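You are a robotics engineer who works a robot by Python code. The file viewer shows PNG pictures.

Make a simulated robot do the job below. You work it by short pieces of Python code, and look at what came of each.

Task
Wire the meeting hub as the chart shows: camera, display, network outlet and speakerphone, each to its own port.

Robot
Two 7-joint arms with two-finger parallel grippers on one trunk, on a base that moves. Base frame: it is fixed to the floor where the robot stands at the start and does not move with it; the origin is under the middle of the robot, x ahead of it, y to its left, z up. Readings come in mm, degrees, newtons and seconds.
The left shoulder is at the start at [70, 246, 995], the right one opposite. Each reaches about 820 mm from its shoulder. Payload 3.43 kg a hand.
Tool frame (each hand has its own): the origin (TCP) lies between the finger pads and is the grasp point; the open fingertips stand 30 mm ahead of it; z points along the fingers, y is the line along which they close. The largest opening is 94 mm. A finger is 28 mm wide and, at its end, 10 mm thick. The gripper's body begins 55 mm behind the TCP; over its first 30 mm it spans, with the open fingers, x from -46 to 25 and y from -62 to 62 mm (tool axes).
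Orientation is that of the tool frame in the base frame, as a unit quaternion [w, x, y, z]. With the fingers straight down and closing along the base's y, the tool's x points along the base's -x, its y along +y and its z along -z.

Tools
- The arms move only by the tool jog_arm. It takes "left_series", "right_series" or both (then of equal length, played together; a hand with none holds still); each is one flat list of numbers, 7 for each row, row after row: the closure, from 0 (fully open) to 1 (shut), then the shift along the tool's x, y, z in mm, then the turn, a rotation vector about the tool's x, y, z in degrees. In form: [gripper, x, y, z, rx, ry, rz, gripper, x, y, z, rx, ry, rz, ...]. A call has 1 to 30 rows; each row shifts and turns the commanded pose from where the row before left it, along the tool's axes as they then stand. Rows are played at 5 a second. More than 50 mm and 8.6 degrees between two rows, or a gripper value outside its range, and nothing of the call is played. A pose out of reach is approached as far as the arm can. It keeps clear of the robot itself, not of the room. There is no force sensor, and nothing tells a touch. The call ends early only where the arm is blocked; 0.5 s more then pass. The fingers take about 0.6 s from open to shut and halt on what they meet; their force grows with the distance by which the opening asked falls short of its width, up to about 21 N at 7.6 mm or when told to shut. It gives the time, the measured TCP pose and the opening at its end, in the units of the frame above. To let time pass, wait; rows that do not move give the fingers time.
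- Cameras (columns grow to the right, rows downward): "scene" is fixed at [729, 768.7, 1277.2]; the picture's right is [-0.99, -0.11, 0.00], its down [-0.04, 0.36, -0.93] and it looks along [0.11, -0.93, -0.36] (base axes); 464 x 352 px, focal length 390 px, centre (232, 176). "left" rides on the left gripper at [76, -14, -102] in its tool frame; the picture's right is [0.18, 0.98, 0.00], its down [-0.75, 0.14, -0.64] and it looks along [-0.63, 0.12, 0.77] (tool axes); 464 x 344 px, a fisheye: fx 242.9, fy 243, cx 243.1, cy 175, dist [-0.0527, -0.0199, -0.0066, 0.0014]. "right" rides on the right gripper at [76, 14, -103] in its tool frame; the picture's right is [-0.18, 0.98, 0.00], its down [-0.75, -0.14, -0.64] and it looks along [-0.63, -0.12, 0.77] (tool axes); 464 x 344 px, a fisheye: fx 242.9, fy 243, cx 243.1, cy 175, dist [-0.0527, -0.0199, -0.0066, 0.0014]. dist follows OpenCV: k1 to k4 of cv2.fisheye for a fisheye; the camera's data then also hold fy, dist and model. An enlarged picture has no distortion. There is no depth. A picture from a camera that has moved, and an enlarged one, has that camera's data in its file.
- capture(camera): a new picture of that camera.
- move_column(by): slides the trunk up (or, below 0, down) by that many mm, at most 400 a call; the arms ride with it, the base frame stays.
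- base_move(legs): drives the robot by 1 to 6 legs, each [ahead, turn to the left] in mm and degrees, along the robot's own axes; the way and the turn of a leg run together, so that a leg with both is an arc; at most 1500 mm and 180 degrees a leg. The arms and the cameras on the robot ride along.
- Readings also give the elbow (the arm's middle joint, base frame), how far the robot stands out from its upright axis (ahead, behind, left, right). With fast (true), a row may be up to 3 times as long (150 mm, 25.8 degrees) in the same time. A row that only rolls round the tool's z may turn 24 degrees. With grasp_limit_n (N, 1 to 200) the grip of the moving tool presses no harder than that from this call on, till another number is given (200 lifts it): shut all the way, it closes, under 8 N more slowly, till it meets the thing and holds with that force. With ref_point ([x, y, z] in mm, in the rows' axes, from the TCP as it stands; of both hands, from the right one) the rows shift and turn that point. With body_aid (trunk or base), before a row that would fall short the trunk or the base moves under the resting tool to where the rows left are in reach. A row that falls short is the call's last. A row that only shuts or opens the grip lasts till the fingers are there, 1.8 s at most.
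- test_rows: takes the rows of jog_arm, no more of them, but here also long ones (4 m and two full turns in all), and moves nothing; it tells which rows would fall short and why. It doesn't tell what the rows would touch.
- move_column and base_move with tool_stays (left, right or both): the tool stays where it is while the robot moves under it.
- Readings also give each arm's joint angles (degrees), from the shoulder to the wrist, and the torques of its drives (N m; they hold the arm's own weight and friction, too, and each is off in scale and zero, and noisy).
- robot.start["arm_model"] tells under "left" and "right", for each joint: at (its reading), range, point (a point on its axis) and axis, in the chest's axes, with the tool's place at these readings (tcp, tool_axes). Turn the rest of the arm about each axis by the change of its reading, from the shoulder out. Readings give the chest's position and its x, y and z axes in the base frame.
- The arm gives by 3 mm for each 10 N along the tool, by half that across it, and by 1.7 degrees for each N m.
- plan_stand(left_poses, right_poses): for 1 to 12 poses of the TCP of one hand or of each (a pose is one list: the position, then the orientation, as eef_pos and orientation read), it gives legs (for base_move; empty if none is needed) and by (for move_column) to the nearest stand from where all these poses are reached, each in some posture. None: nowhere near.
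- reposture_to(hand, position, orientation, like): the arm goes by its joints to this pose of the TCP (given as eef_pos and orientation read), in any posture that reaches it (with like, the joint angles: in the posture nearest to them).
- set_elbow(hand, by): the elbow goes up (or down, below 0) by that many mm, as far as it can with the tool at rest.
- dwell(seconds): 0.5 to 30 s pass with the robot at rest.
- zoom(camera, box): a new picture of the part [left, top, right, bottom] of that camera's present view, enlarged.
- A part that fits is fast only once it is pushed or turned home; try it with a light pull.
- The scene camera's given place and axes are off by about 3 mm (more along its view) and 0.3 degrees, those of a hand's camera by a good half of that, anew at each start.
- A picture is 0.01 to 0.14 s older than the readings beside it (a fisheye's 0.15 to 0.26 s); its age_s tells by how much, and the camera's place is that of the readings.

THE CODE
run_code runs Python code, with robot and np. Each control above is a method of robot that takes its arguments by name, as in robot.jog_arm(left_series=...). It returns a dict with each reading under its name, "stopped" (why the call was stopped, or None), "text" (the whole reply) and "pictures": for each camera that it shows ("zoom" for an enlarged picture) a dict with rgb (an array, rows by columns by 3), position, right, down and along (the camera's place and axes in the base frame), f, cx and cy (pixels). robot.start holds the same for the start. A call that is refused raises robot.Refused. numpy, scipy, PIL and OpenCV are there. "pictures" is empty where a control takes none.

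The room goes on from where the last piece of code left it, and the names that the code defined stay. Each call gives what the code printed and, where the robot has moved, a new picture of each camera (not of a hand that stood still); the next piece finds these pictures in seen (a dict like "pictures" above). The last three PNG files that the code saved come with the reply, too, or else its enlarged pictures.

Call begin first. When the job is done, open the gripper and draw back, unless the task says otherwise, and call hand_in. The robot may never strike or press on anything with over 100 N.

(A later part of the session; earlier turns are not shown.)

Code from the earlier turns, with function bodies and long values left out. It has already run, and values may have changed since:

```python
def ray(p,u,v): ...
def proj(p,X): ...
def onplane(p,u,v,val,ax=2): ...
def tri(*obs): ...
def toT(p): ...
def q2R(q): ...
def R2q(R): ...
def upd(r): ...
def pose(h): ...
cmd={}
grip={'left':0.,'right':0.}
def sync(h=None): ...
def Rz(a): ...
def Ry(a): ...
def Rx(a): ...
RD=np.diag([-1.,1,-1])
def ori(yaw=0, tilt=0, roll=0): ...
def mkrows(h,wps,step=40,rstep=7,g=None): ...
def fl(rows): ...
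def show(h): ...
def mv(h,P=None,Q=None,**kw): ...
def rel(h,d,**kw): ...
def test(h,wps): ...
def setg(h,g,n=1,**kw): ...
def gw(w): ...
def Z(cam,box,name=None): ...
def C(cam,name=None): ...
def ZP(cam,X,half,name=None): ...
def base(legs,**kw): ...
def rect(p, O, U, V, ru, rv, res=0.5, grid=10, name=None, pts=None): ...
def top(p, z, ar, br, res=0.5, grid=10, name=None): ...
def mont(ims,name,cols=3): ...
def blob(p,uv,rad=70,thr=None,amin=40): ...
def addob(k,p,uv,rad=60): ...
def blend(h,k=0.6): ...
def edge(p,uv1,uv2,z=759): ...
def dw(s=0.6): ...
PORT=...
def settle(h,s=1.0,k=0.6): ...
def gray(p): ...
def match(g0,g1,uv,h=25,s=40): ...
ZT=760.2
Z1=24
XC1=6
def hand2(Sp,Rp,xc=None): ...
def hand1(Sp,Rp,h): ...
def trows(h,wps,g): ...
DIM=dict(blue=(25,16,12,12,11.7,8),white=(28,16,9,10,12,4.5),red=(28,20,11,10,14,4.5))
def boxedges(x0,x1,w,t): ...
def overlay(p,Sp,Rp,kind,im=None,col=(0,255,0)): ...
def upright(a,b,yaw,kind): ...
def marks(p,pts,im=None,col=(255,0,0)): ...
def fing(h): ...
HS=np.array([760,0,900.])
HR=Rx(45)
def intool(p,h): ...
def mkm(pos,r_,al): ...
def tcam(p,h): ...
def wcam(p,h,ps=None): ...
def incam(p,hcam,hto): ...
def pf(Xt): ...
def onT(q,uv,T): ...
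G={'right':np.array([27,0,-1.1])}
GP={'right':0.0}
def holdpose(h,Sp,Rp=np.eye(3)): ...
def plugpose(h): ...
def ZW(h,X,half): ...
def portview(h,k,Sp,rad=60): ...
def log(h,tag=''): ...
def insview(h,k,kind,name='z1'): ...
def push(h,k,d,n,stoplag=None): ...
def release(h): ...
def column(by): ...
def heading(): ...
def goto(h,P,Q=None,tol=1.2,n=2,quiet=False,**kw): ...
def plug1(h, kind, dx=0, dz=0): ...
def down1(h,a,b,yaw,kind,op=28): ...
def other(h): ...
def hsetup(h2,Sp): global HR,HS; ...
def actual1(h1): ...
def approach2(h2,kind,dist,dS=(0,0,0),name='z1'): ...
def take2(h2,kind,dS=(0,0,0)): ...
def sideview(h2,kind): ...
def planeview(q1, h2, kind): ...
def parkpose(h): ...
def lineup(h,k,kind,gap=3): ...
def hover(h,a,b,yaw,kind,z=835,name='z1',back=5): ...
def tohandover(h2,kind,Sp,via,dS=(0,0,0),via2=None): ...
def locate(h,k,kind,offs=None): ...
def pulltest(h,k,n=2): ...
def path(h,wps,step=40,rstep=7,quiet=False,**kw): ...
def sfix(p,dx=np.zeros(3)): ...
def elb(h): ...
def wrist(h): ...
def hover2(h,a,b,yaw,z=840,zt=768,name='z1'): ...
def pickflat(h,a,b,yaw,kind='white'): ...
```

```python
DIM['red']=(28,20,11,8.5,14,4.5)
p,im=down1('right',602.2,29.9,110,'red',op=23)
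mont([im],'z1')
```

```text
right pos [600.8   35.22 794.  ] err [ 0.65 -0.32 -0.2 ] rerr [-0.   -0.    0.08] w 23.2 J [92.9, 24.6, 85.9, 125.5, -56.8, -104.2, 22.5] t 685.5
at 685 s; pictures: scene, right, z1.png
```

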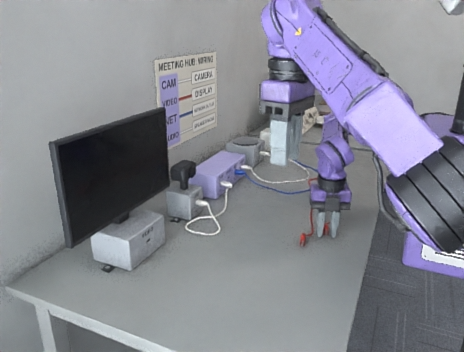

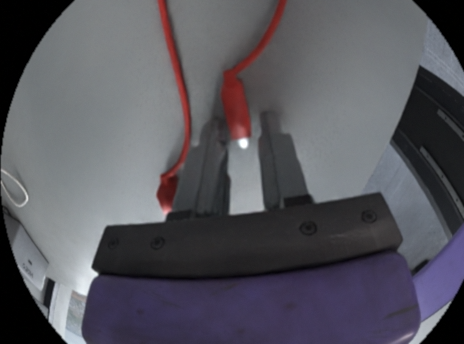

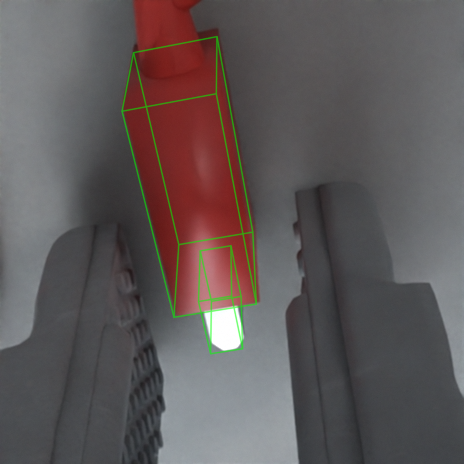

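```python
setg('right',1.0,2); dw(0.5)
_=tohandover('left','red',[750,70,900],[([610,35,850],None),([700,40,915],ori(50,0)),([750,40,920],ori(0,0))])
```

```text
right width 9.8
right pos [759.35  51.77 916.4 ] err [ 3.35 -1.26 -0.57] rerr [-0.18 -0.54  0.07] w 9.8 J [102.0, 41.1, 85.1, 106.6, -41.6, -58.8, 71.5] t 692.5
right pos [755.13  53.16 916.9 ] err [-0.87  0.13 -0.07] rerr [ 0.05 -0.03  0.27] w 9.8 J [102.4, 40.9, 84.8, 106.7, -41.2, -58.9, 72.1] t 697.0
left pos [695.94 130.35 958.3 ] err [ 0.56 -0.12 -2.17] rerr [-0.25 -0.16  0.23] w 42.3 J [127.5, 69.4, 69.6, 137.7, -62.2, -50.0, 90.6] t 699.4
left pos [708.17 106.43 936.4 ] err [ 0.82 -0.78 -0.81] rerr [-0.24 -0.06  0.19] w 42.3 J [125.2, 63.1, 67.4, 135.6, -70.0, -44.1, 94.0] t 703.5
at 703 s; pictures: scene, right, left, z1.png
```

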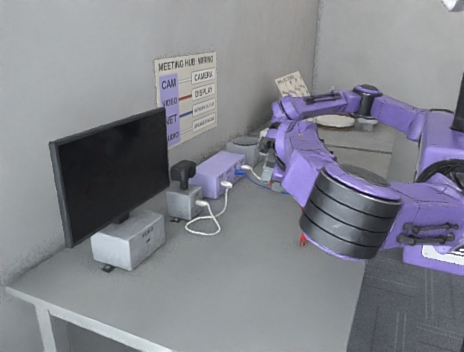

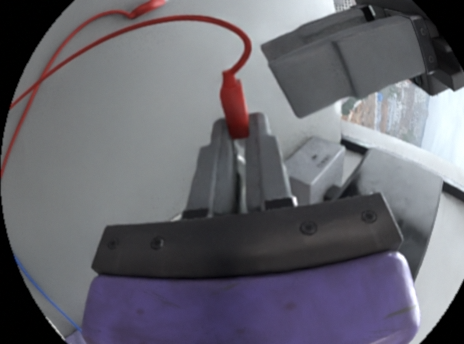

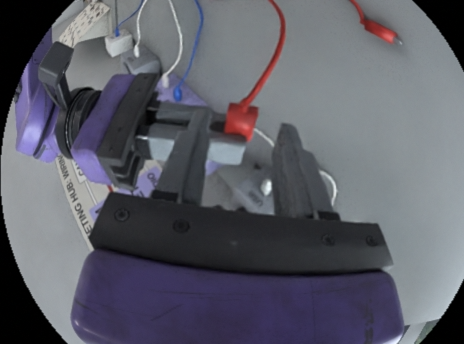

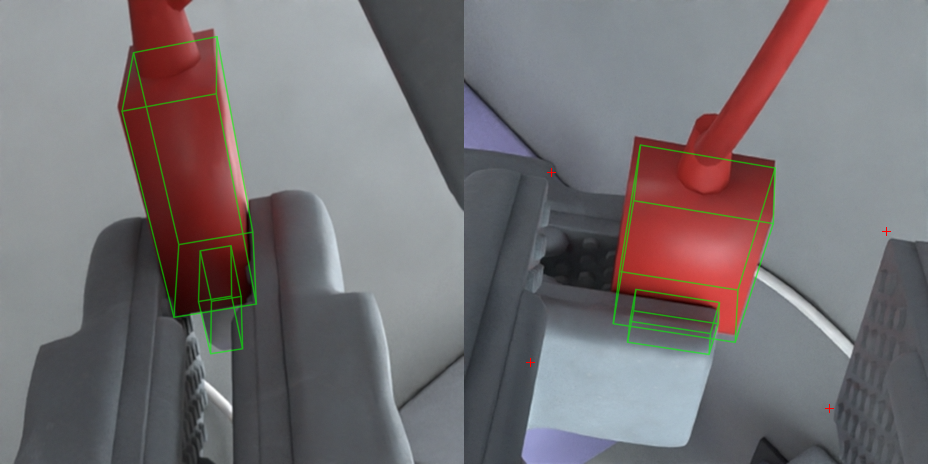

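```python
q1,q2=take2('left','red',(-0.5,0,0))
```

```text
left pos [717.51  86.31 915.3 ] err [-0.82  2.31  1.38] rerr [ 0.01 -0.09  0.17] w 42.3 J [122.8, 57.1, 65.1, 133.6, -78.4, -39.1, 98.7] t 709.1
left width 19.9
right width 32.0
right pos [769.03  28.93 940.9 ] err [-0.97  0.65 -0.82] rerr [-0.1   0.06 -0.19] w 32.0 J [104.0, 42.8, 86.7, 103.6, -35.2, -65.2, 70.0] t 712.2
at 713 s; pictures: scene, right, left, z1.png
```

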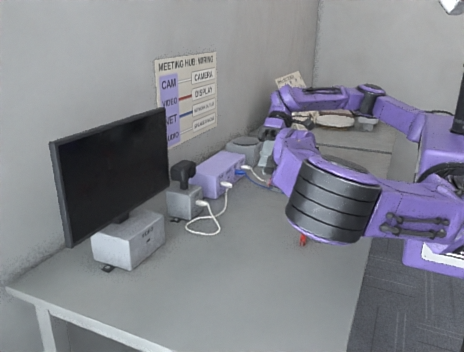

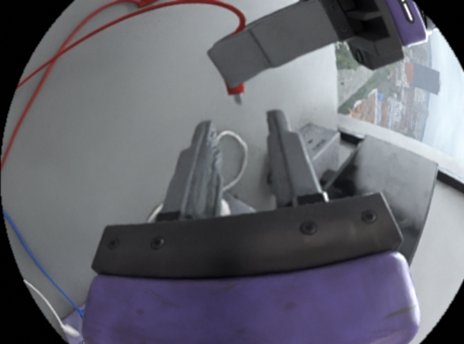

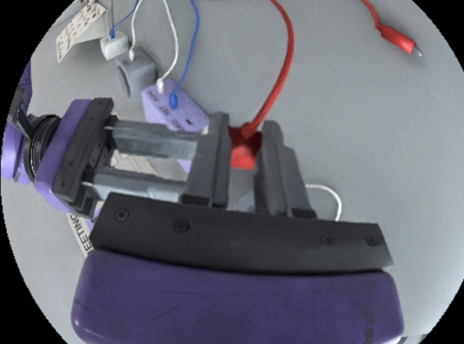

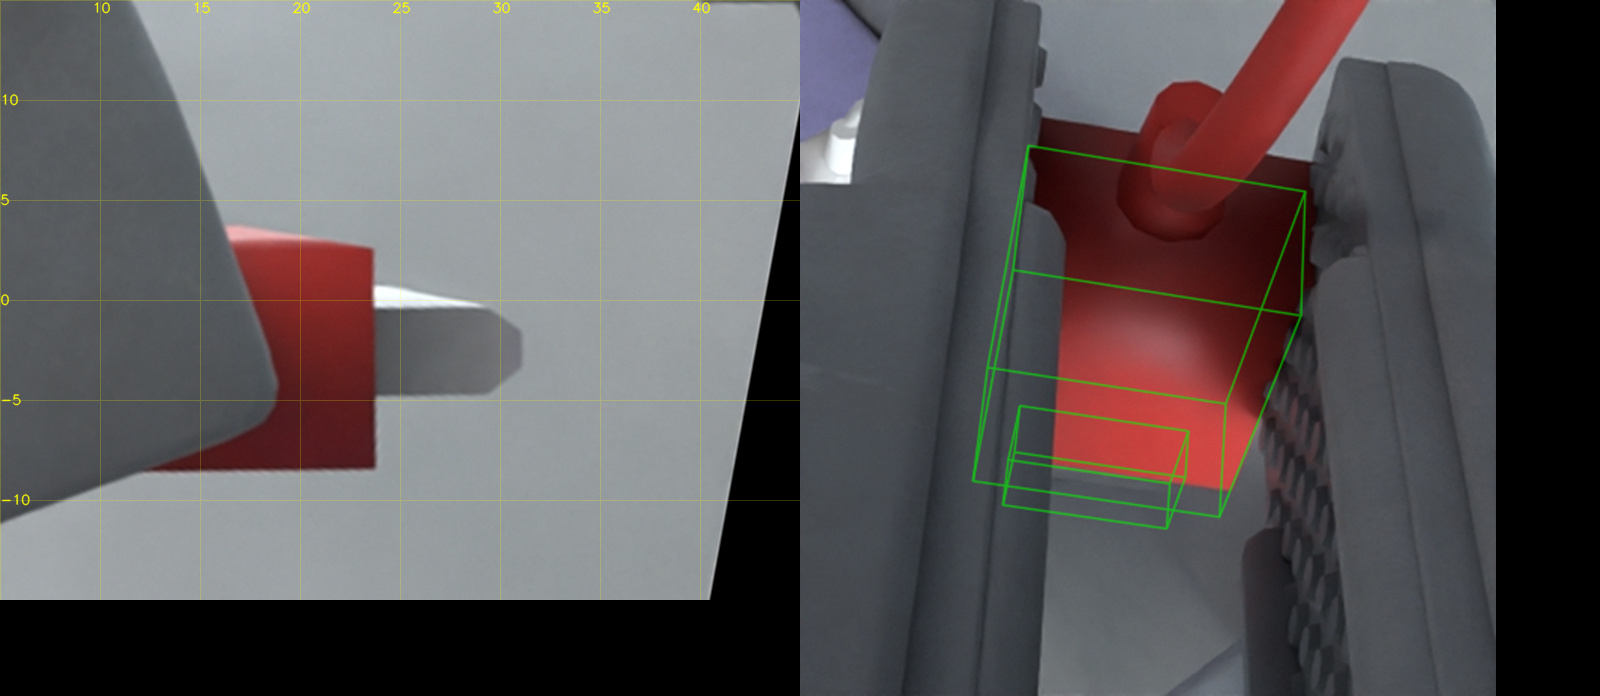

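```python
DIM['red']=(28,21,11,8,14,4.5)
G['left']=np.array([23.5,0,-1.4]); GP['left']=-0.8
path('right',[([720,-90,1000],ori(0,0,15)),([650,-260,1030],ori(0,0))]); blend('right')
path('left',[holdpose('left',[780,130,890],Rx(-10)),holdpose('left',[850,260,860])],step=20)
PORT['disp']=[961,311,805]
X,res=locate('left','disp','red',([-50,-90,15],[-50,-94,30],[-45,56,10],[-45,60,25]))
```

```text
right pos [ 651.28 -257.66 1031.3 ] err [1.28 2.34 1.3 ] rerr [-0.41 -0.4  -0.04] w 32.0 J [148.2, 72.1, 66.7, 117.9, -3.7, -142.0, 102.2] t 715.8
left pos [819.25 261.93 881.9 ] err [-0.37  1.93  0.34] rerr [-0.04 -0.01  0.21] w 19.9 J [130.2, 52.0, 54.4, 112.0, -62.0, -80.7, 79.1] t 719.1
disp [961.47 308.34 803.58] [0.98 0.96 0.75 0.49] 4
at 727 s; pictures: scene, right, left, z2.png
```

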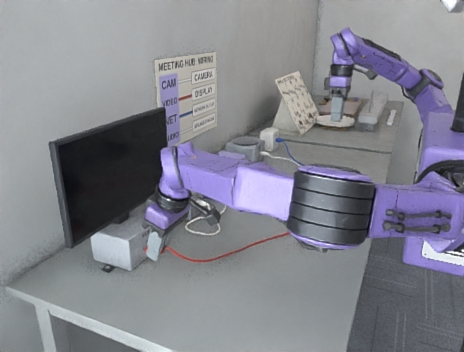

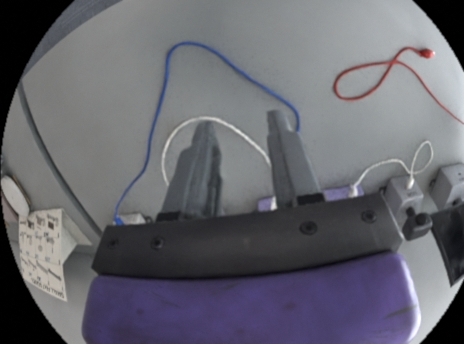

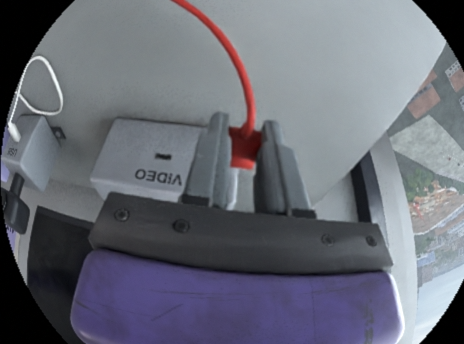

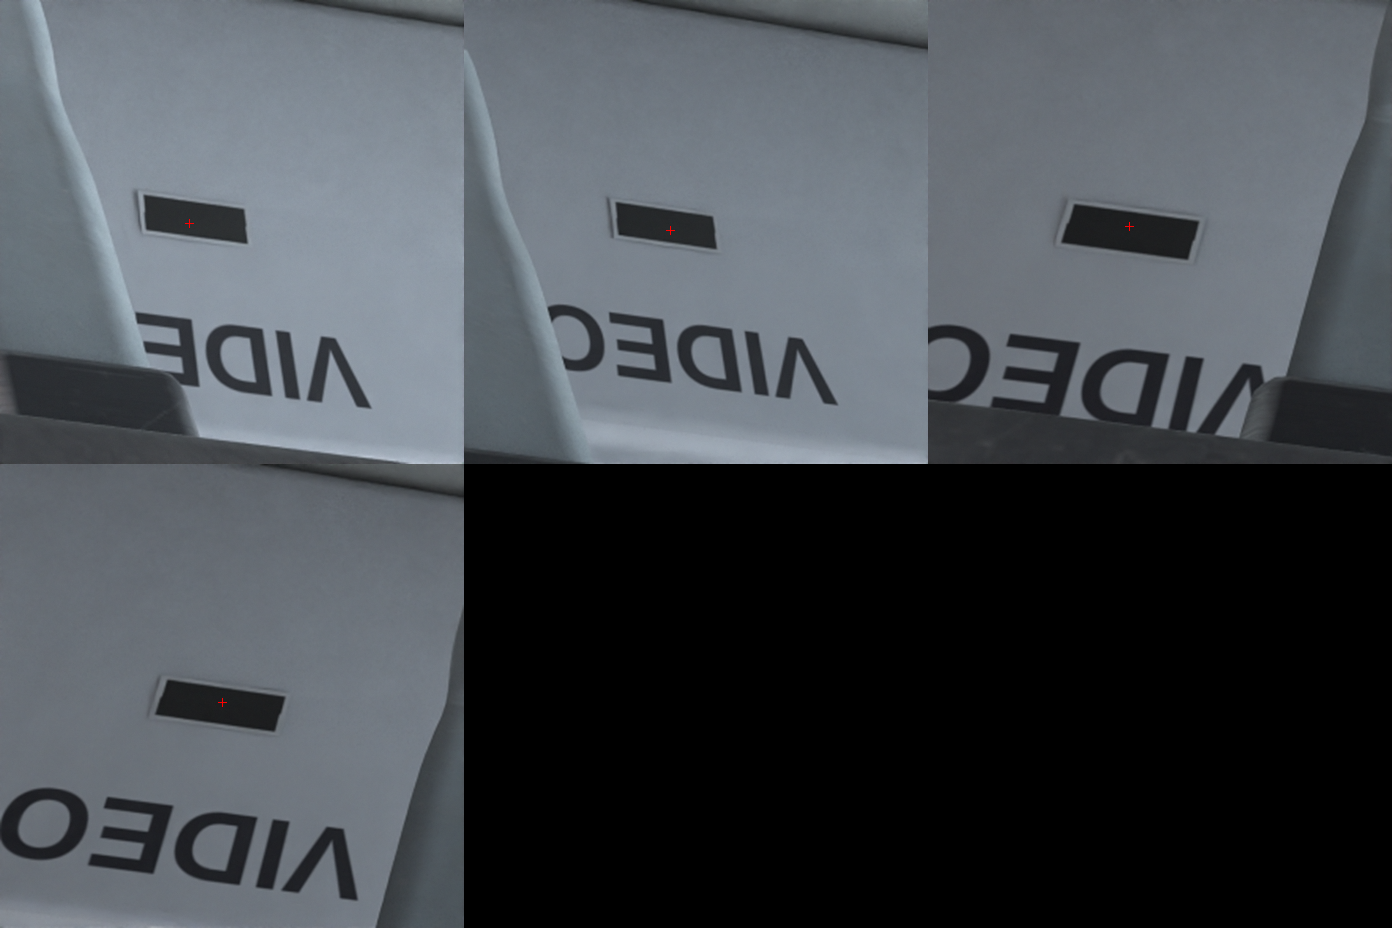

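```python
PORT['disp']=np.array([960.5,308.3,804.2])
s,p=lineup('left','disp','red')
```

```text
errs [[-1.3, 0.8, 1.1], [-1.9, 2.2, 0.6], [0.8, 0.4, 1.0], [-0.1, -0.2, -0.1]]
shoulder-port [-12.77  -0.96   0.44] rot [-0.27 -0.19  0.09] tq [17.32, -1.96, 6.67, -2.71, -0.17, 0.24, 0.0]
at 736 s; pictures: scene, left, z1.png
```

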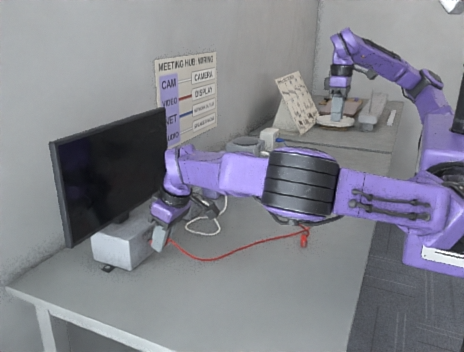

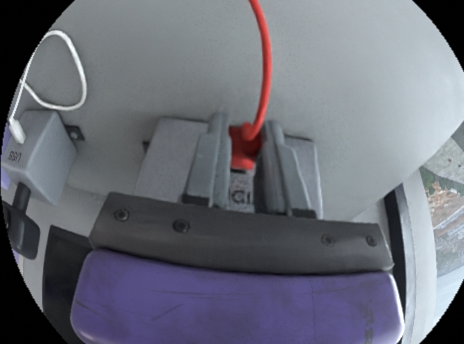

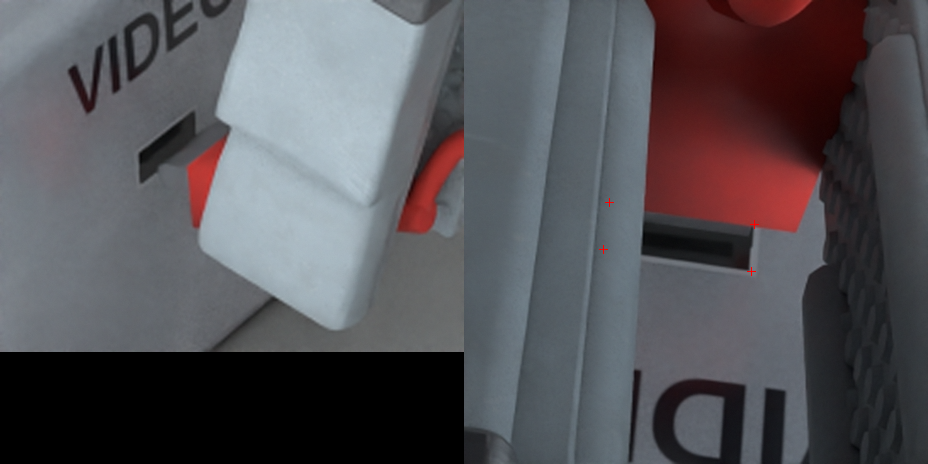

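```python
push('left','disp',[1.7,0.5,-0.2],1)
push('left','disp',[1.7,0,0],13,7.3)
s,p=insview('left','disp','red')
```

```text
sh-port [-11.18  -0.67   0.44] lag [ 1.95  1.12 -0.54] rot [-0.27 -0.19  0.09] tq [17.62, -2.02, 6.68, -2.45, -0.18, 0.17, -0.01]
sh-port [-8.27 -1.02  0.12] lag [ 0.59  1.51 -0.44] rot [ 0.05  0.23 -0.06] tq [17.7, -1.58, 6.8, -3.65, -0.41, 0.25, -0.02]
sh-port [-8.77 -0.14 -0.08] lag [ 2.78  0.61 -0.24] rot [ 0.18  0.23 -0.17] tq [18.46, -1.93, 7.44, -3.93, -0.62, 0.39, -0.02]
sh-port [-7.14  0.5   0.1 ] lag [ 2.77  0.07 -0.54] rot [0.1  0.46 0.06] tq [19.02, -1.95, 7.2, -4.97, -0.88, 0.7, -0.02]
sh-port [-5.67 -0.39  1.54] lag [ 2.96  0.85 -2.04] rot [-0.01  0.56 -0.07] tq [19.53, -1.68, 7.57, -5.46, -1.12, 1.0, -0.01]
sh-port [-5.13 -0.27  1.59] lag [ 4.15  0.79 -2.04] rot [ 0.12  0.47 -0.05] tq [18.71, -2.05, 7.13, -5.78, -1.39, 1.0, -0.01]
sh-port [-1.11 -0.31  0.8 ] lag [ 1.84  0.88 -1.24] rot [0.1  0.46 0.06] tq [18.92, -2.18, 7.26, -4.76, -1.02, 1.02, -0.04]
sh-port [-0.7  -0.12  0.05] lag [ 3.16  0.76 -0.44] rot [0.23 0.37 0.08] tq [18.8, -2.45, 7.5, -4.83, -1.17, 1.08, 0.02]
sh-port [-0.69 -0.11  0.02] lag [ 4.76  0.73 -0.54] rot [ 0.33  0.61 -0.02] tq [20.02, -1.91, 8.02, -6.25, -1.56, 1.54, -0.01]
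sh-port [-0.64 -0.19 -0.03] lag [ 6.37  0.7  -0.54] rot [ 0.22  0.71 -0.15] tq [20.48, -1.95, 8.07, -7.35, -1.99, 1.77, -0.01]
sh-port [ 1.91 -0.37  0.71] lag [ 5.48  0.92 -1.34] rot [ 0.18  0.82 -0.04] tq [21.35, -2.51, 9.13, -7.25, -2.15, 2.35, -0.03]
sh-port [ 2.22 -1.01  0.11] lag [ 6.87  1.56 -0.74] rot [ 0.18  0.82 -0.04] tq [20.97, -2.21, 8.39, -7.3, -2.29, 2.24, 0.07]
sh-port [ 3.87 -0.25  0.87] lag [ 6.82  0.79 -1.64] rot [ 0.28  1.08 -0.12] tq [21.87, -1.82, 8.79, -8.15, -2.38, 2.21, -0.06]
sh-port [ 5.03  1.38 -0.23] lag [ 7.36 -0.84 -0.54] rot [ 0.28  1.08 -0.12] tq [22.26, -1.84, 8.9, -8.14, -2.48, 2.16, -0.04]
shoulder-port [ 5.03  1.38 -0.23] rot [ 0.28  1.08 -0.12] tq [22.26, -1.84, 8.9, -8.14, -2.48, 2.16, -0.04]
at 751 s; pictures: scene, left, z1.png
```

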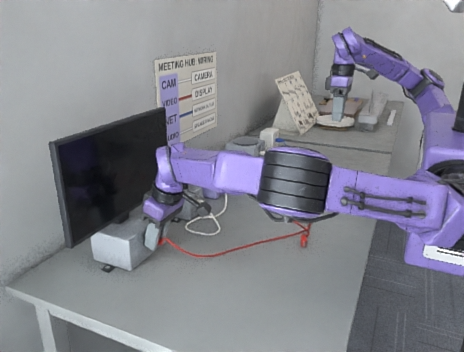

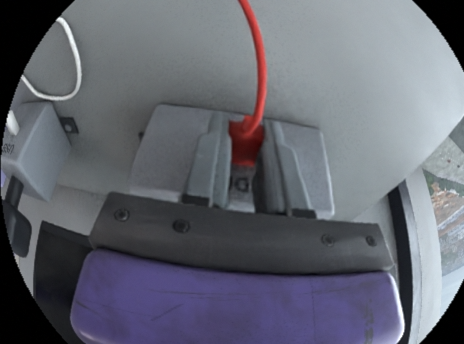

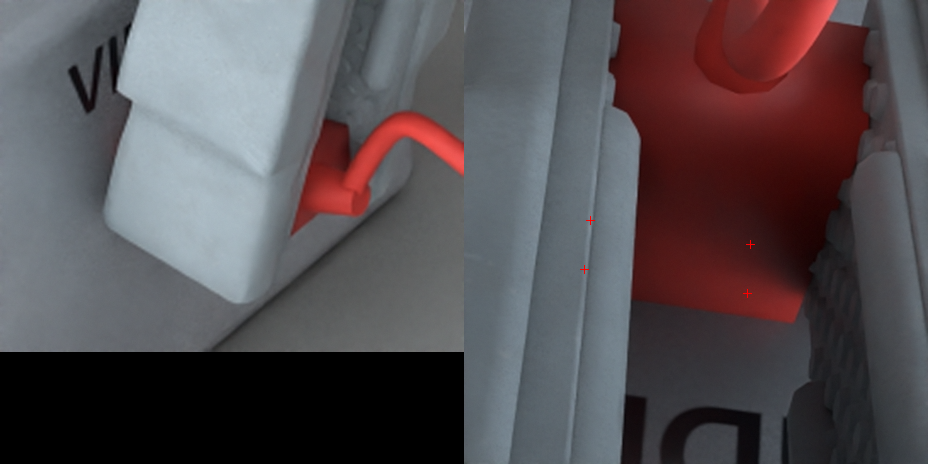

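```python
pulltest('left','disp',3)
release('left')
s0=ZP('scene',PORT['disp']-[15,0,0],16,'z2')
path('left',[([720,220,950],ori(-30,0))]); settle('left')
setg('left',gw(70),2); dw(0.5)
p=wcam(C('left'),'left'); pr_=wcam(C('right'),'right')
zr=ZW('right',[640,100,770],35)
mont([top(p,ZT+3,(520,960),(-260,340),1.0,20),top(zr,ZT+20,(580,700),(40,160),0.27,10)],'z1')
```

```text
pull
sh-port [ 4.45 -0.36  1.91] lag [ 0.54  0.86 -2.04] rot [ 0.1  -0.13 -0.07] tq [15.88, -1.45, 5.34, -1.85, 0.25, -0.3, 0.02]
sh-port [ 4.49 -0.5   1.92] lag [-0.5   0.95 -2.04] rot [-0.01 -0.15 -0.09] tq [16.24, -1.96, 5.69, -1.33, 0.46, -0.37, -0.03]
sh-port [ 4.48 -0.45  1.91] lag [-1.5   0.95 -2.04] rot [ 0.1  -0.13 -0.07] tq [16.56, -1.6, 5.53, -1.34, 0.49, -0.41, -0.03]
sh-port [ 4.43 -0.32  1.86] lag [-2.4   0.98 -1.94] rot [ 0.19 -0.23  0.17] tq [16.1, -1.84, 5.52, -0.44, 0.79, -0.44, 0.01]
left width 30.2
left pos [896.69 309.44 892.5 ] err [-0.25  0.64 -1.67] rerr [-0.13 -0.25 -0.12] w 30.2 J [123.6, 48.4, 57.0, 92.5, -58.4, -80.2, 63.6] t 758.1
left pos [718.4 218.4 949.2] err [-1.6 -1.6 -0.8] rerr [-0.14 -0.31 -0.36] w 30.2 J [137.8, 48.5, 61.2, 114.6, -26.3, -104.8, 61.6] t 760.8
left width 70.1
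at 763 s; pictures: scene, left, z2.png, z1.png
```

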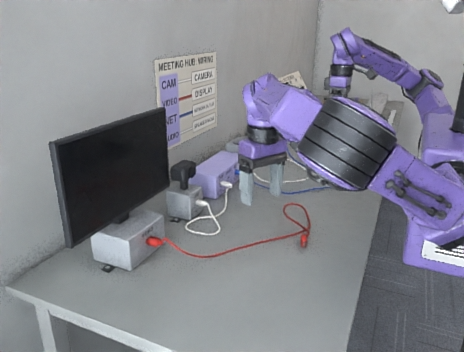

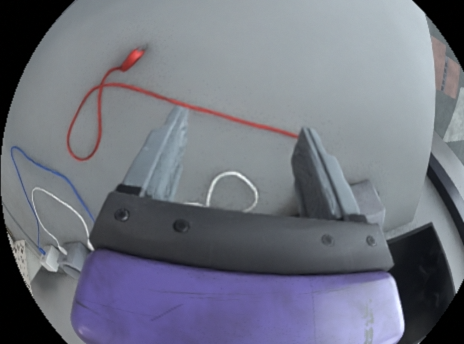

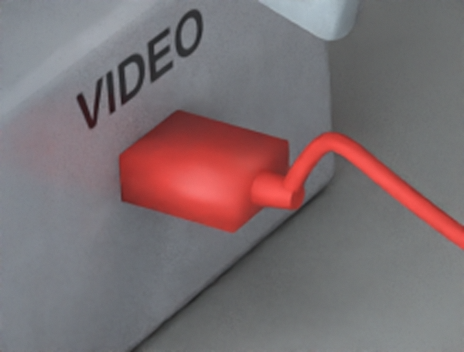

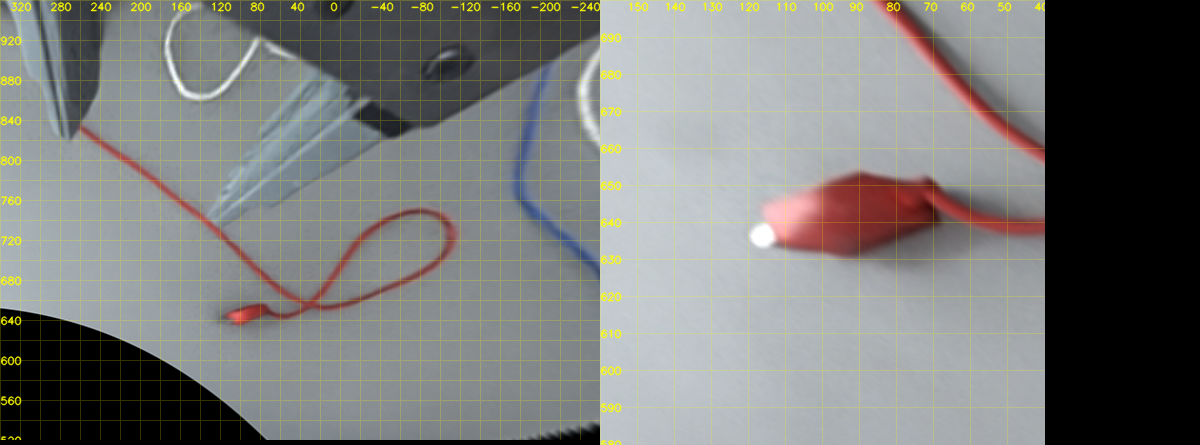

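```python
REV=Rz(180)
def hand1(Sp,Rp,h):
    R=Rp@Rx(-90 if h=='left' else 90)@RD@REV; return np.array(Sp,float)+Rp@[XC1,0,0]-R@[0,0,Z1],R
def actual1(h1):
    P,R=pose(h1); Rp=R@REV.T@RD.T@Rx(90 if h1=='left' else -90)
    return P+R@[0,0,Z1]-Rp@[XC1,0,0],Rp
hsetup('right',[750,30,900]); P1,R1=hand1(HS,HR,'left')
test('left',[([640,110,840],ori(-80,0)),([640,118,794],None),([640,118,860],None),([700,90,920],ori(-130,0)),([750,70,925],ori(-180,0)),(P1,R1)])
grip['left']=gw(46)
a,b,yaw=641,112,100; d=Rz(yaw)[:,0]
mv('left',np.array([a,b,835])-d*10,ori(yaw-180,0)); settle('left')
p=ZW('left',np.array([a,b,ZT+10])-d*12,42); s=ZP('scene',np.array([a,b,ZT+10])-d*12,18); c=np.array([a,b,0])-d*10
mont([overlay(p,*upright(a,b,yaw,'red'),'red'),top(p,ZT+21,(c[0]-30,c[0]+30),(c[1]-30,c[1]+30),0.125,5),s],'z1')
```

```text
every row is in reach
left pos [642.25 103.5  834.1 ] err [-0.49  1.35 -0.9 ] rerr [ 0.08 -0.09 -0.11] w 46.1 J [116.8, 33.9, 70.9, 126.0, -47.6, -88.7, 33.5] t 765.2
at 766 s; pictures: scene, left, z1.png
```

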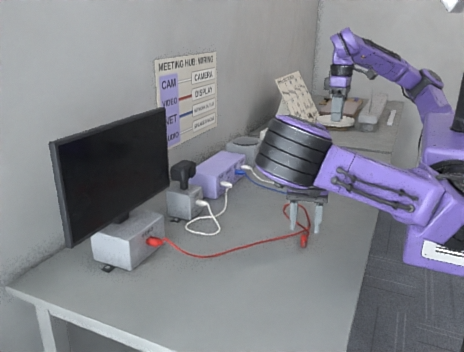

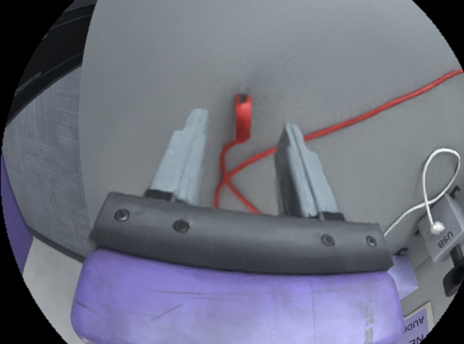

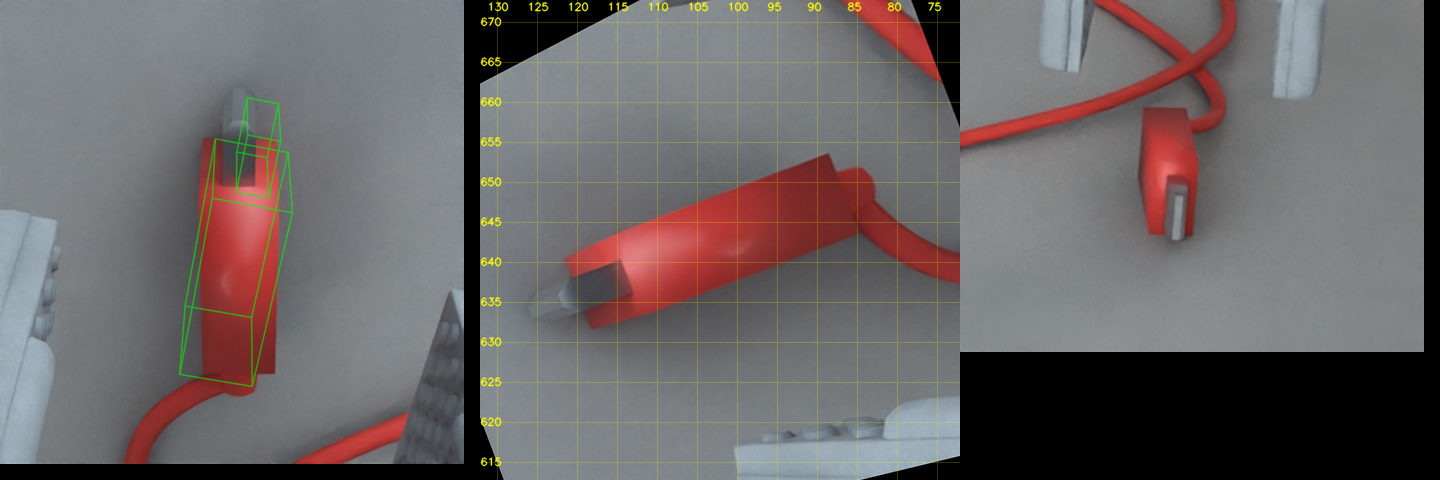

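```python
a,b,yaw=638.4,113.2,110.5; d=Rz(yaw)[:,0]
grip['left']=gw(26); P=np.array([a,b,0])+d*XC1; zt=ZT+10.5+Z1-0.3
mv('left',P+[0,0,zt+26],ori(yaw-180,0),quiet=True); settle('left',0.6)
goto('left',P+[0,0,zt],ori(yaw-180,0))
p=tcam(Z('left',[195,95,295,195]),'left')
Sp=np.array([-XC1,0,Z1]); Rp=np.array([[1,0,0],[0,0,-1],[0,1,0.]]).T
mont([overlay(p,Sp,Rp,'red'),ZP('scene',[a,b,775],16)],'z1')
```

```text
left pos [636.55 119.43 795.4 ] err [0.26 0.61 1.  ] rerr [-0.08  0.08 -0.07] w 26.0 J [114.2, 35.8, 66.1, 129.1, -55.8, -84.2, 43.5] t 771.5
at 771 s; pictures: scene, left, z1.png
```

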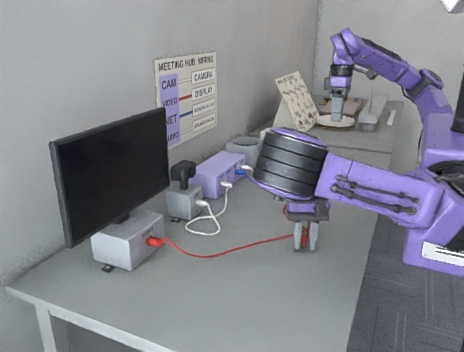

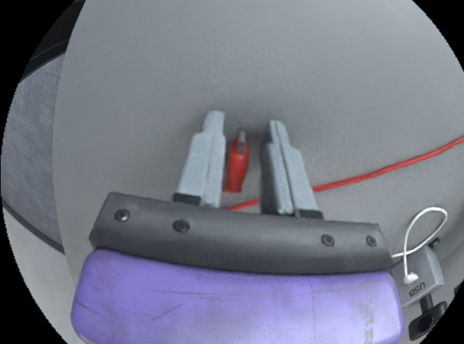

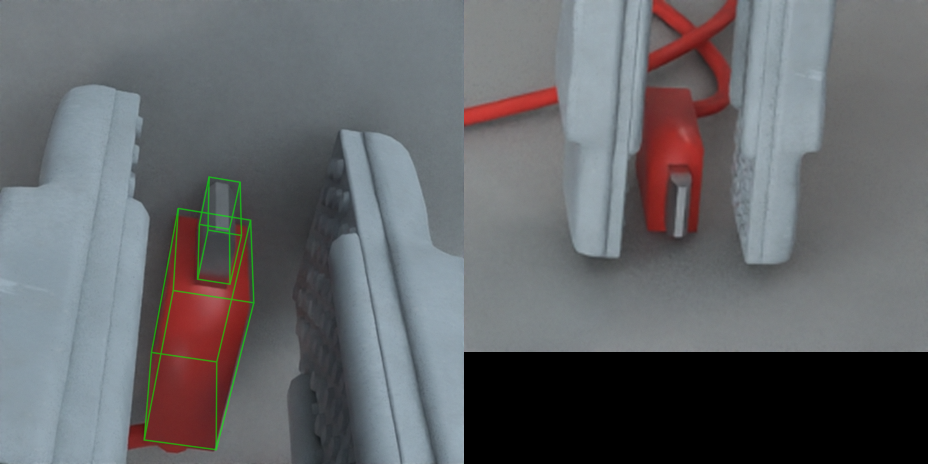

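```python
rel('left',-d*0.9,quiet=True); dw(0.5)
setg('left',1.0,2); dw(0.5)
_=tohandover('right','red',[750,10,900],[([636,100,860],None),([680,50,915],ori(-130,0)),([745,40,925],ori(-180,0))],dS=(-0.3,0,0))
```

```text
left width 10.0
left pos [756.06  28.48 919.6 ] err [0.06 1.51 2.63] rerr [0.05 0.12 0.2 ] w 10.0 J [68.3, 33.8, 124.2, 107.4, -59.5, -87.4, -86.6] t 779.7
left pos [756.27  25.82 917.3 ] err [ 0.27 -1.15  0.33] rerr [0.14 0.   0.15] w 10.0 J [68.1, 33.9, 124.0, 107.5, -59.8, -87.1, -86.8] t 783.2
right pos [693.79 -51.88 957.6 ] err [-1.59 -1.42 -2.87] rerr [-0.04  0.24 -0.17] w 42.3 J [122.2, 70.7, 75.0, 136.4, -58.7, -52.3, 86.0] t 785.4
right pos [707.38 -27.31 936.6 ] err [ 0.33 -0.1  -0.61] rerr [-0.14  0.12 -0.09] w 42.3 J [116.1, 64.7, 76.4, 134.5, -67.5, -48.1, 90.3] t 789.1
at 789 s; pictures: scene, right, left, z1.png
```

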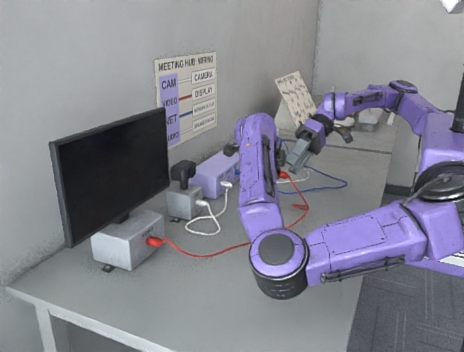

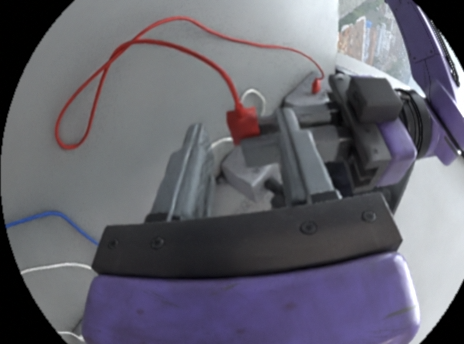

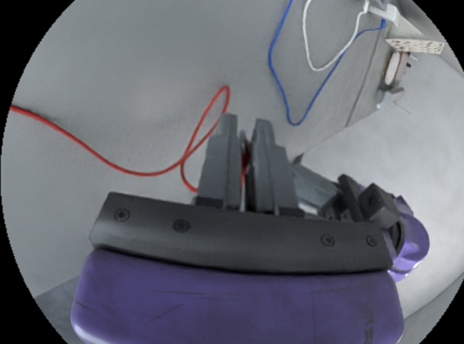

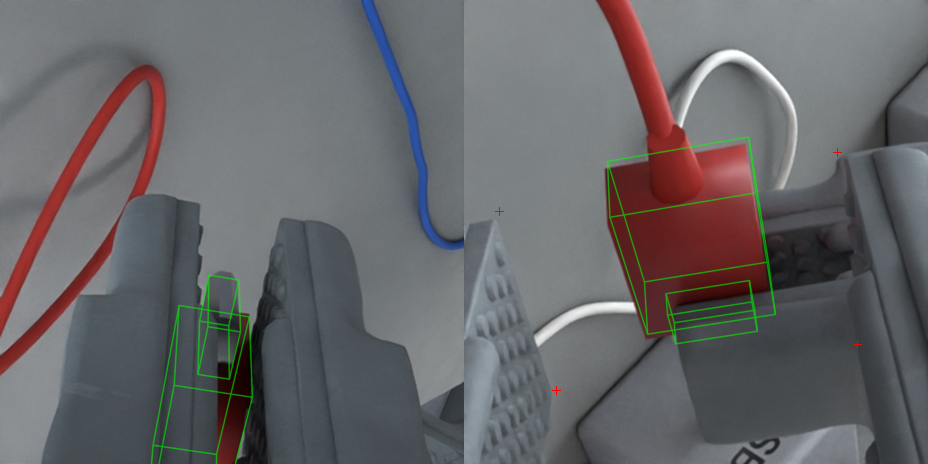

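```python
print(elb('left'),elb('right'))
q1,q2=take2('right','red',(0,0,0))
print(elb('left'))
```

```text
[606.83 428.88 913.9 ] [ 487.11 -454.08 1056.8 ]
right pos [719.64  -4.83 913.  ] err [ 0.19 -0.27 -1.04] rerr [-0.14  0.12 -0.09] w 42.3 J [113.9, 58.8, 74.0, 132.0, -75.1, -43.5, 93.8] t 791.8
right width 19.9
left width 32.2
left pos [769.92  52.51 941.7 ] err [-0.08  0.79 -0.02] rerr [-0.04 -0.31 -0.22] w 32.2 J [72.3, 37.1, 123.7, 105.0, -52.8, -88.6, -89.3] t 794.9
[604.52 443.05 938.1 ]
at 796 s; pictures: scene, right, left, z1.png
```

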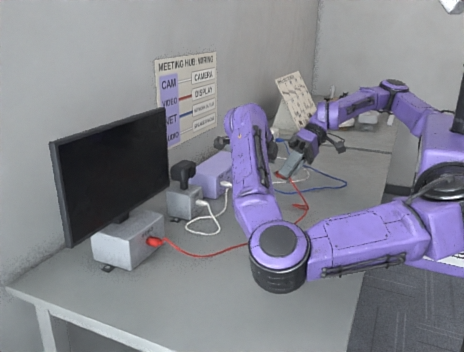

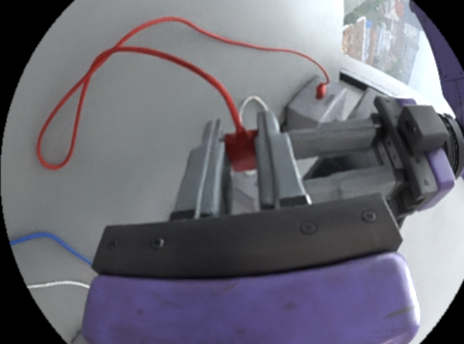

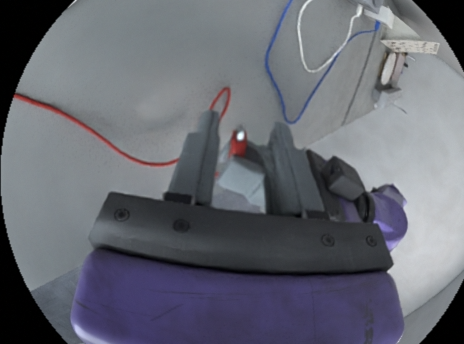

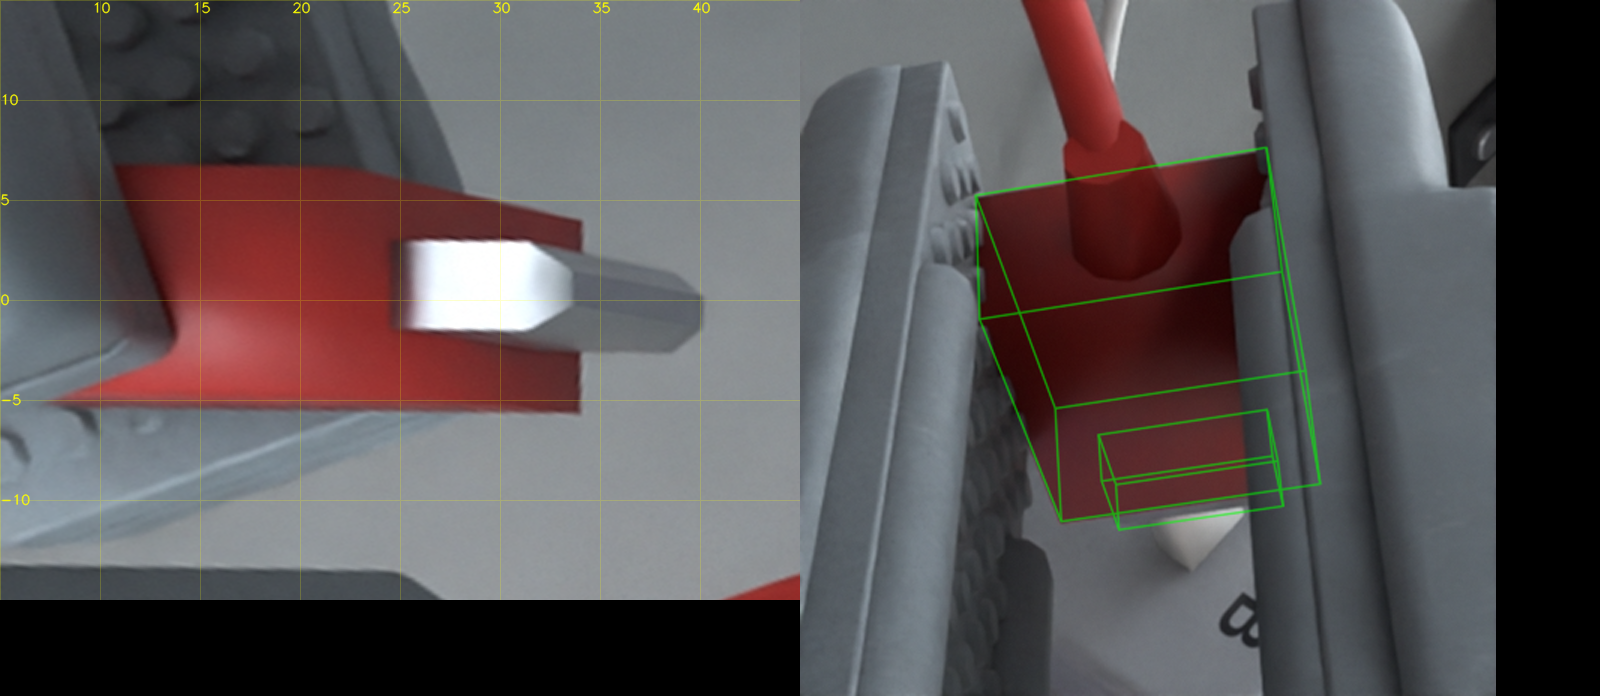

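```python
G['right']=np.array([23.3,0,1.1]); GP['right']=0.4
path('left',[([740,180,1000],Rx(-15)@ori(-180,0)),([690,300,1020],ori(-95,0)),([640,350,1080],ori(-10,0))]); blend('left')
path('right',[holdpose('right',[790,-70,890],Rx(10)),holdpose('right',[860,-130,870])],step=20)
PORT['VIDEO']=[958.3,-134,805.5]
X,res=locate('right','VIDEO','red',([-48,-56,48],[-55,-60,52],[-50,90,48],[-58,92,52]))
```

```text
left pos [ 641.16  349.66 1080.1 ] err [ 1.16 -0.34  0.1 ] rerr [0.47 0.   0.01] w 32.2 J [164.8, 68.0, 55.8, 113.6, 9.9, -149.3, 98.2] t 803.0
right pos [ 828.54 -131.06  886.6 ] err [-0.85 -1.06 -1.82] rerr [ 0.05 -0.12 -0.13] w 19.9 J [121.8, 44.6, 64.0, 107.2, -63.2, -83.3, 83.1] t 805.9
VIDEO [ 957.53 -133.6   806.65] [0.39 0.31 0.66 0.54] 4
at 814 s; pictures: scene, right, left, z2.png
```

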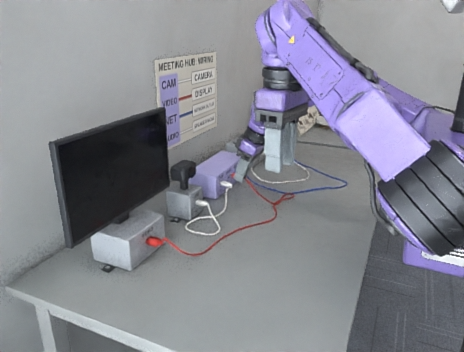

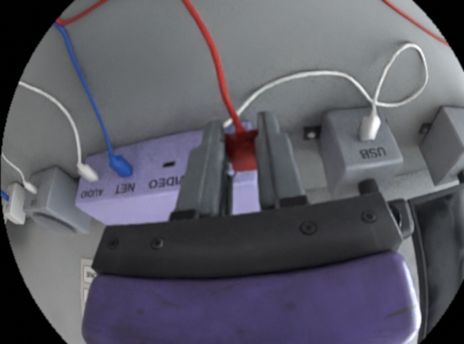

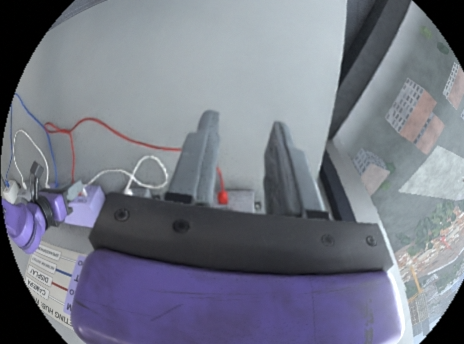

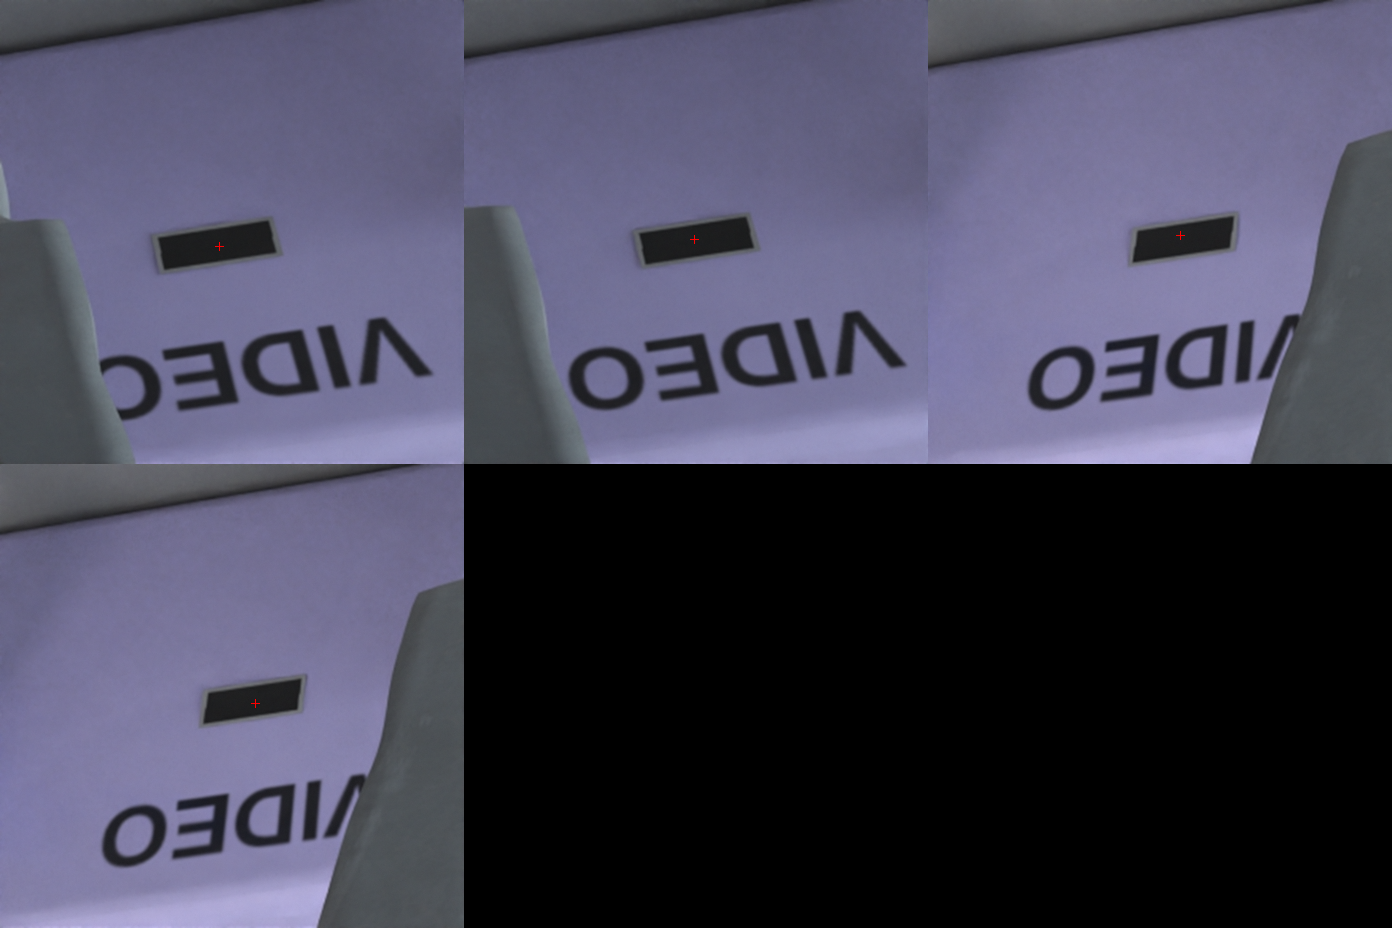

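```python
PORT['VIDEO']=np.array([958.5,-133.8,805.6])
path('right',[holdpose('right',PORT['VIDEO']+[-50,0,50]),holdpose('right',PORT['VIDEO']+[-35,0,10])],step=20)
s,p=lineup('right','VIDEO','red')
```

```text
right pos [ 894.05 -132.46  833.5 ] err [ 1.16  1.34 -0.52] rerr [0.18 0.33 0.19] w 19.9 J [112.2, 36.7, 63.1, 91.6, -67.6, -75.5, 74.5] t 815.8
errs [[-0.2, 0.5, -1.2], [1.1, 0.6, -1.6], [1.8, -0.2, -1.0], [1.7, 1.8, -1.0]]
shoulder-port [-10.9    0.47  -0.25] rot [ 0.02  0.24 -0.22] tq [13.73, -0.89, 7.44, -2.5, -0.24, 0.04, 0.11]
at 822 s; pictures: scene, right, z1.png
```

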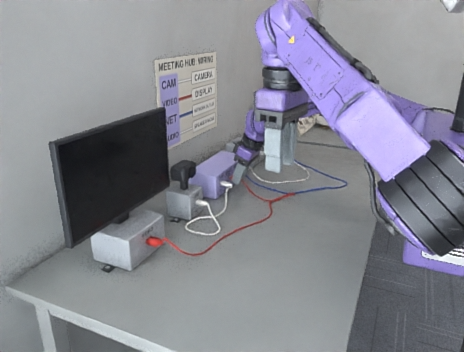

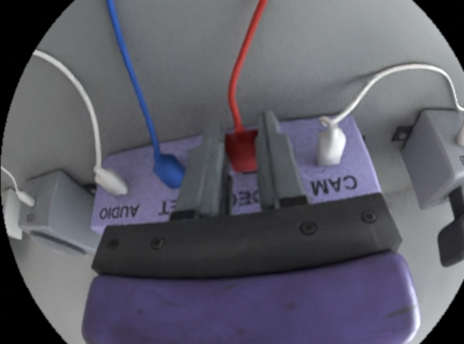

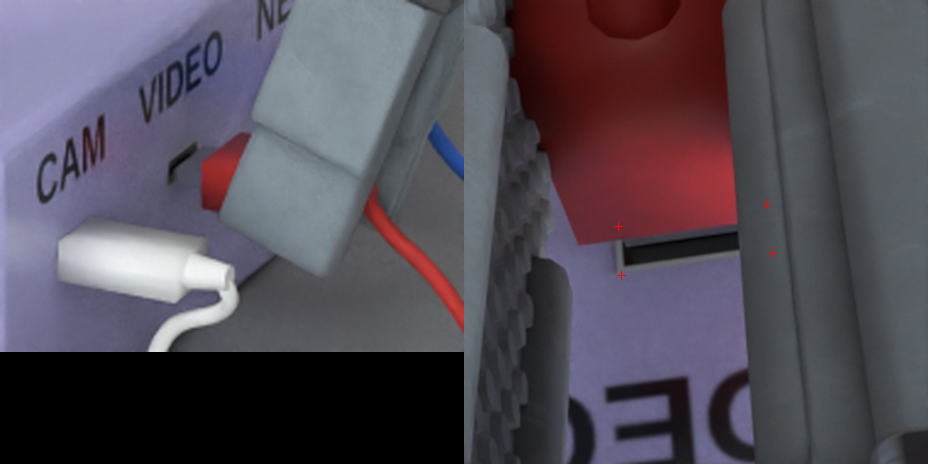

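```python
push('right','VIDEO',[1.7,-0.2,-0.5],1)
for i in range(13):
    push('right','VIDEO',[1.7,0,0],1)
    e=plugpose('right')[0][0]-PORT['VIDEO'][0]; lag=cmd['right'][0][0]-pose('right')[0][0]
    if lag>7.3 or (e>-1.5 and lag>5.5) or e>2: break
s,p=insview('right','VIDEO','red')
```

```text
sh-port [-9.43 -0.53 -0.65] lag [0.05 0.22 0.02] rot [ 0.02  0.24 -0.22] tq [13.39, -0.06, 7.16, -2.74, -0.28, 0.04, 0.07]
sh-port [-9.05  0.85 -0.73] lag [ 1.39 -1.26  0.12] rot [-0.07  0.21 -0.37] tq [13.14, -0.47, 6.98, -2.58, -0.26, 0.22, 0.08]
sh-port [-8.72  0.86 -0.55] lag [ 2.74 -1.16 -0.08] rot [ 0.02  0.24 -0.22] tq [14.12, -0.74, 7.49, -3.33, -0.55, 0.19, 0.1]
sh-port [-6.43 -0.25 -0.27] lag [ 2.08 -0.03 -0.48] rot [-0.03  0.46 -0.11] tq [14.72, 0.0, 7.62, -4.27, -0.98, 0.3, 0.07]
sh-port [-6.21 -0.28 -0.47] lag [ 3.56  0.01 -0.28] rot [-0.03  0.46 -0.11] tq [15.04, 0.31, 7.67, -4.97, -1.24, 0.37, 0.09]
sh-port [-5.64 -0.81 -1.05] lag [4.57 0.52 0.12] rot [-0.09  0.81 -0.11] tq [15.62, 0.18, 8.19, -5.53, -1.57, 0.62, 0.08]
sh-port [-1.37  0.05 -0.86] lag [ 2.12 -0.27  0.12] rot [-0.05  0.46 -0.  ] tq [14.55, 0.48, 7.3, -4.76, -1.21, 0.37, 0.08]
sh-port [-0.5   1.12 -1.52] lag [ 2.92 -1.4   0.72] rot [-0.05  0.57 -0.12] tq [14.53, -1.19, 7.63, -4.65, -1.09, 0.67, 0.05]
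sh-port [-0.4   0.97 -1.4 ] lag [ 4.4  -1.36  0.42] rot [-0.2   0.91 -0.24] tq [15.86, -0.59, 8.66, -5.79, -1.61, 1.04, 0.07]
sh-port [-0.3   1.1  -1.31] lag [ 6.   -1.39  0.32] rot [-0.1   0.93 -0.11] tq [16.36, -1.16, 9.12, -6.31, -1.9, 1.23, 0.04]
shoulder-port [-0.3   1.1  -1.31] rot [-0.1   0.93 -0.11] tq [16.36, -1.16, 9.12, -6.31, -1.9, 1.23, 0.04]
at 832 s; pictures: scene, right, z1.png
```

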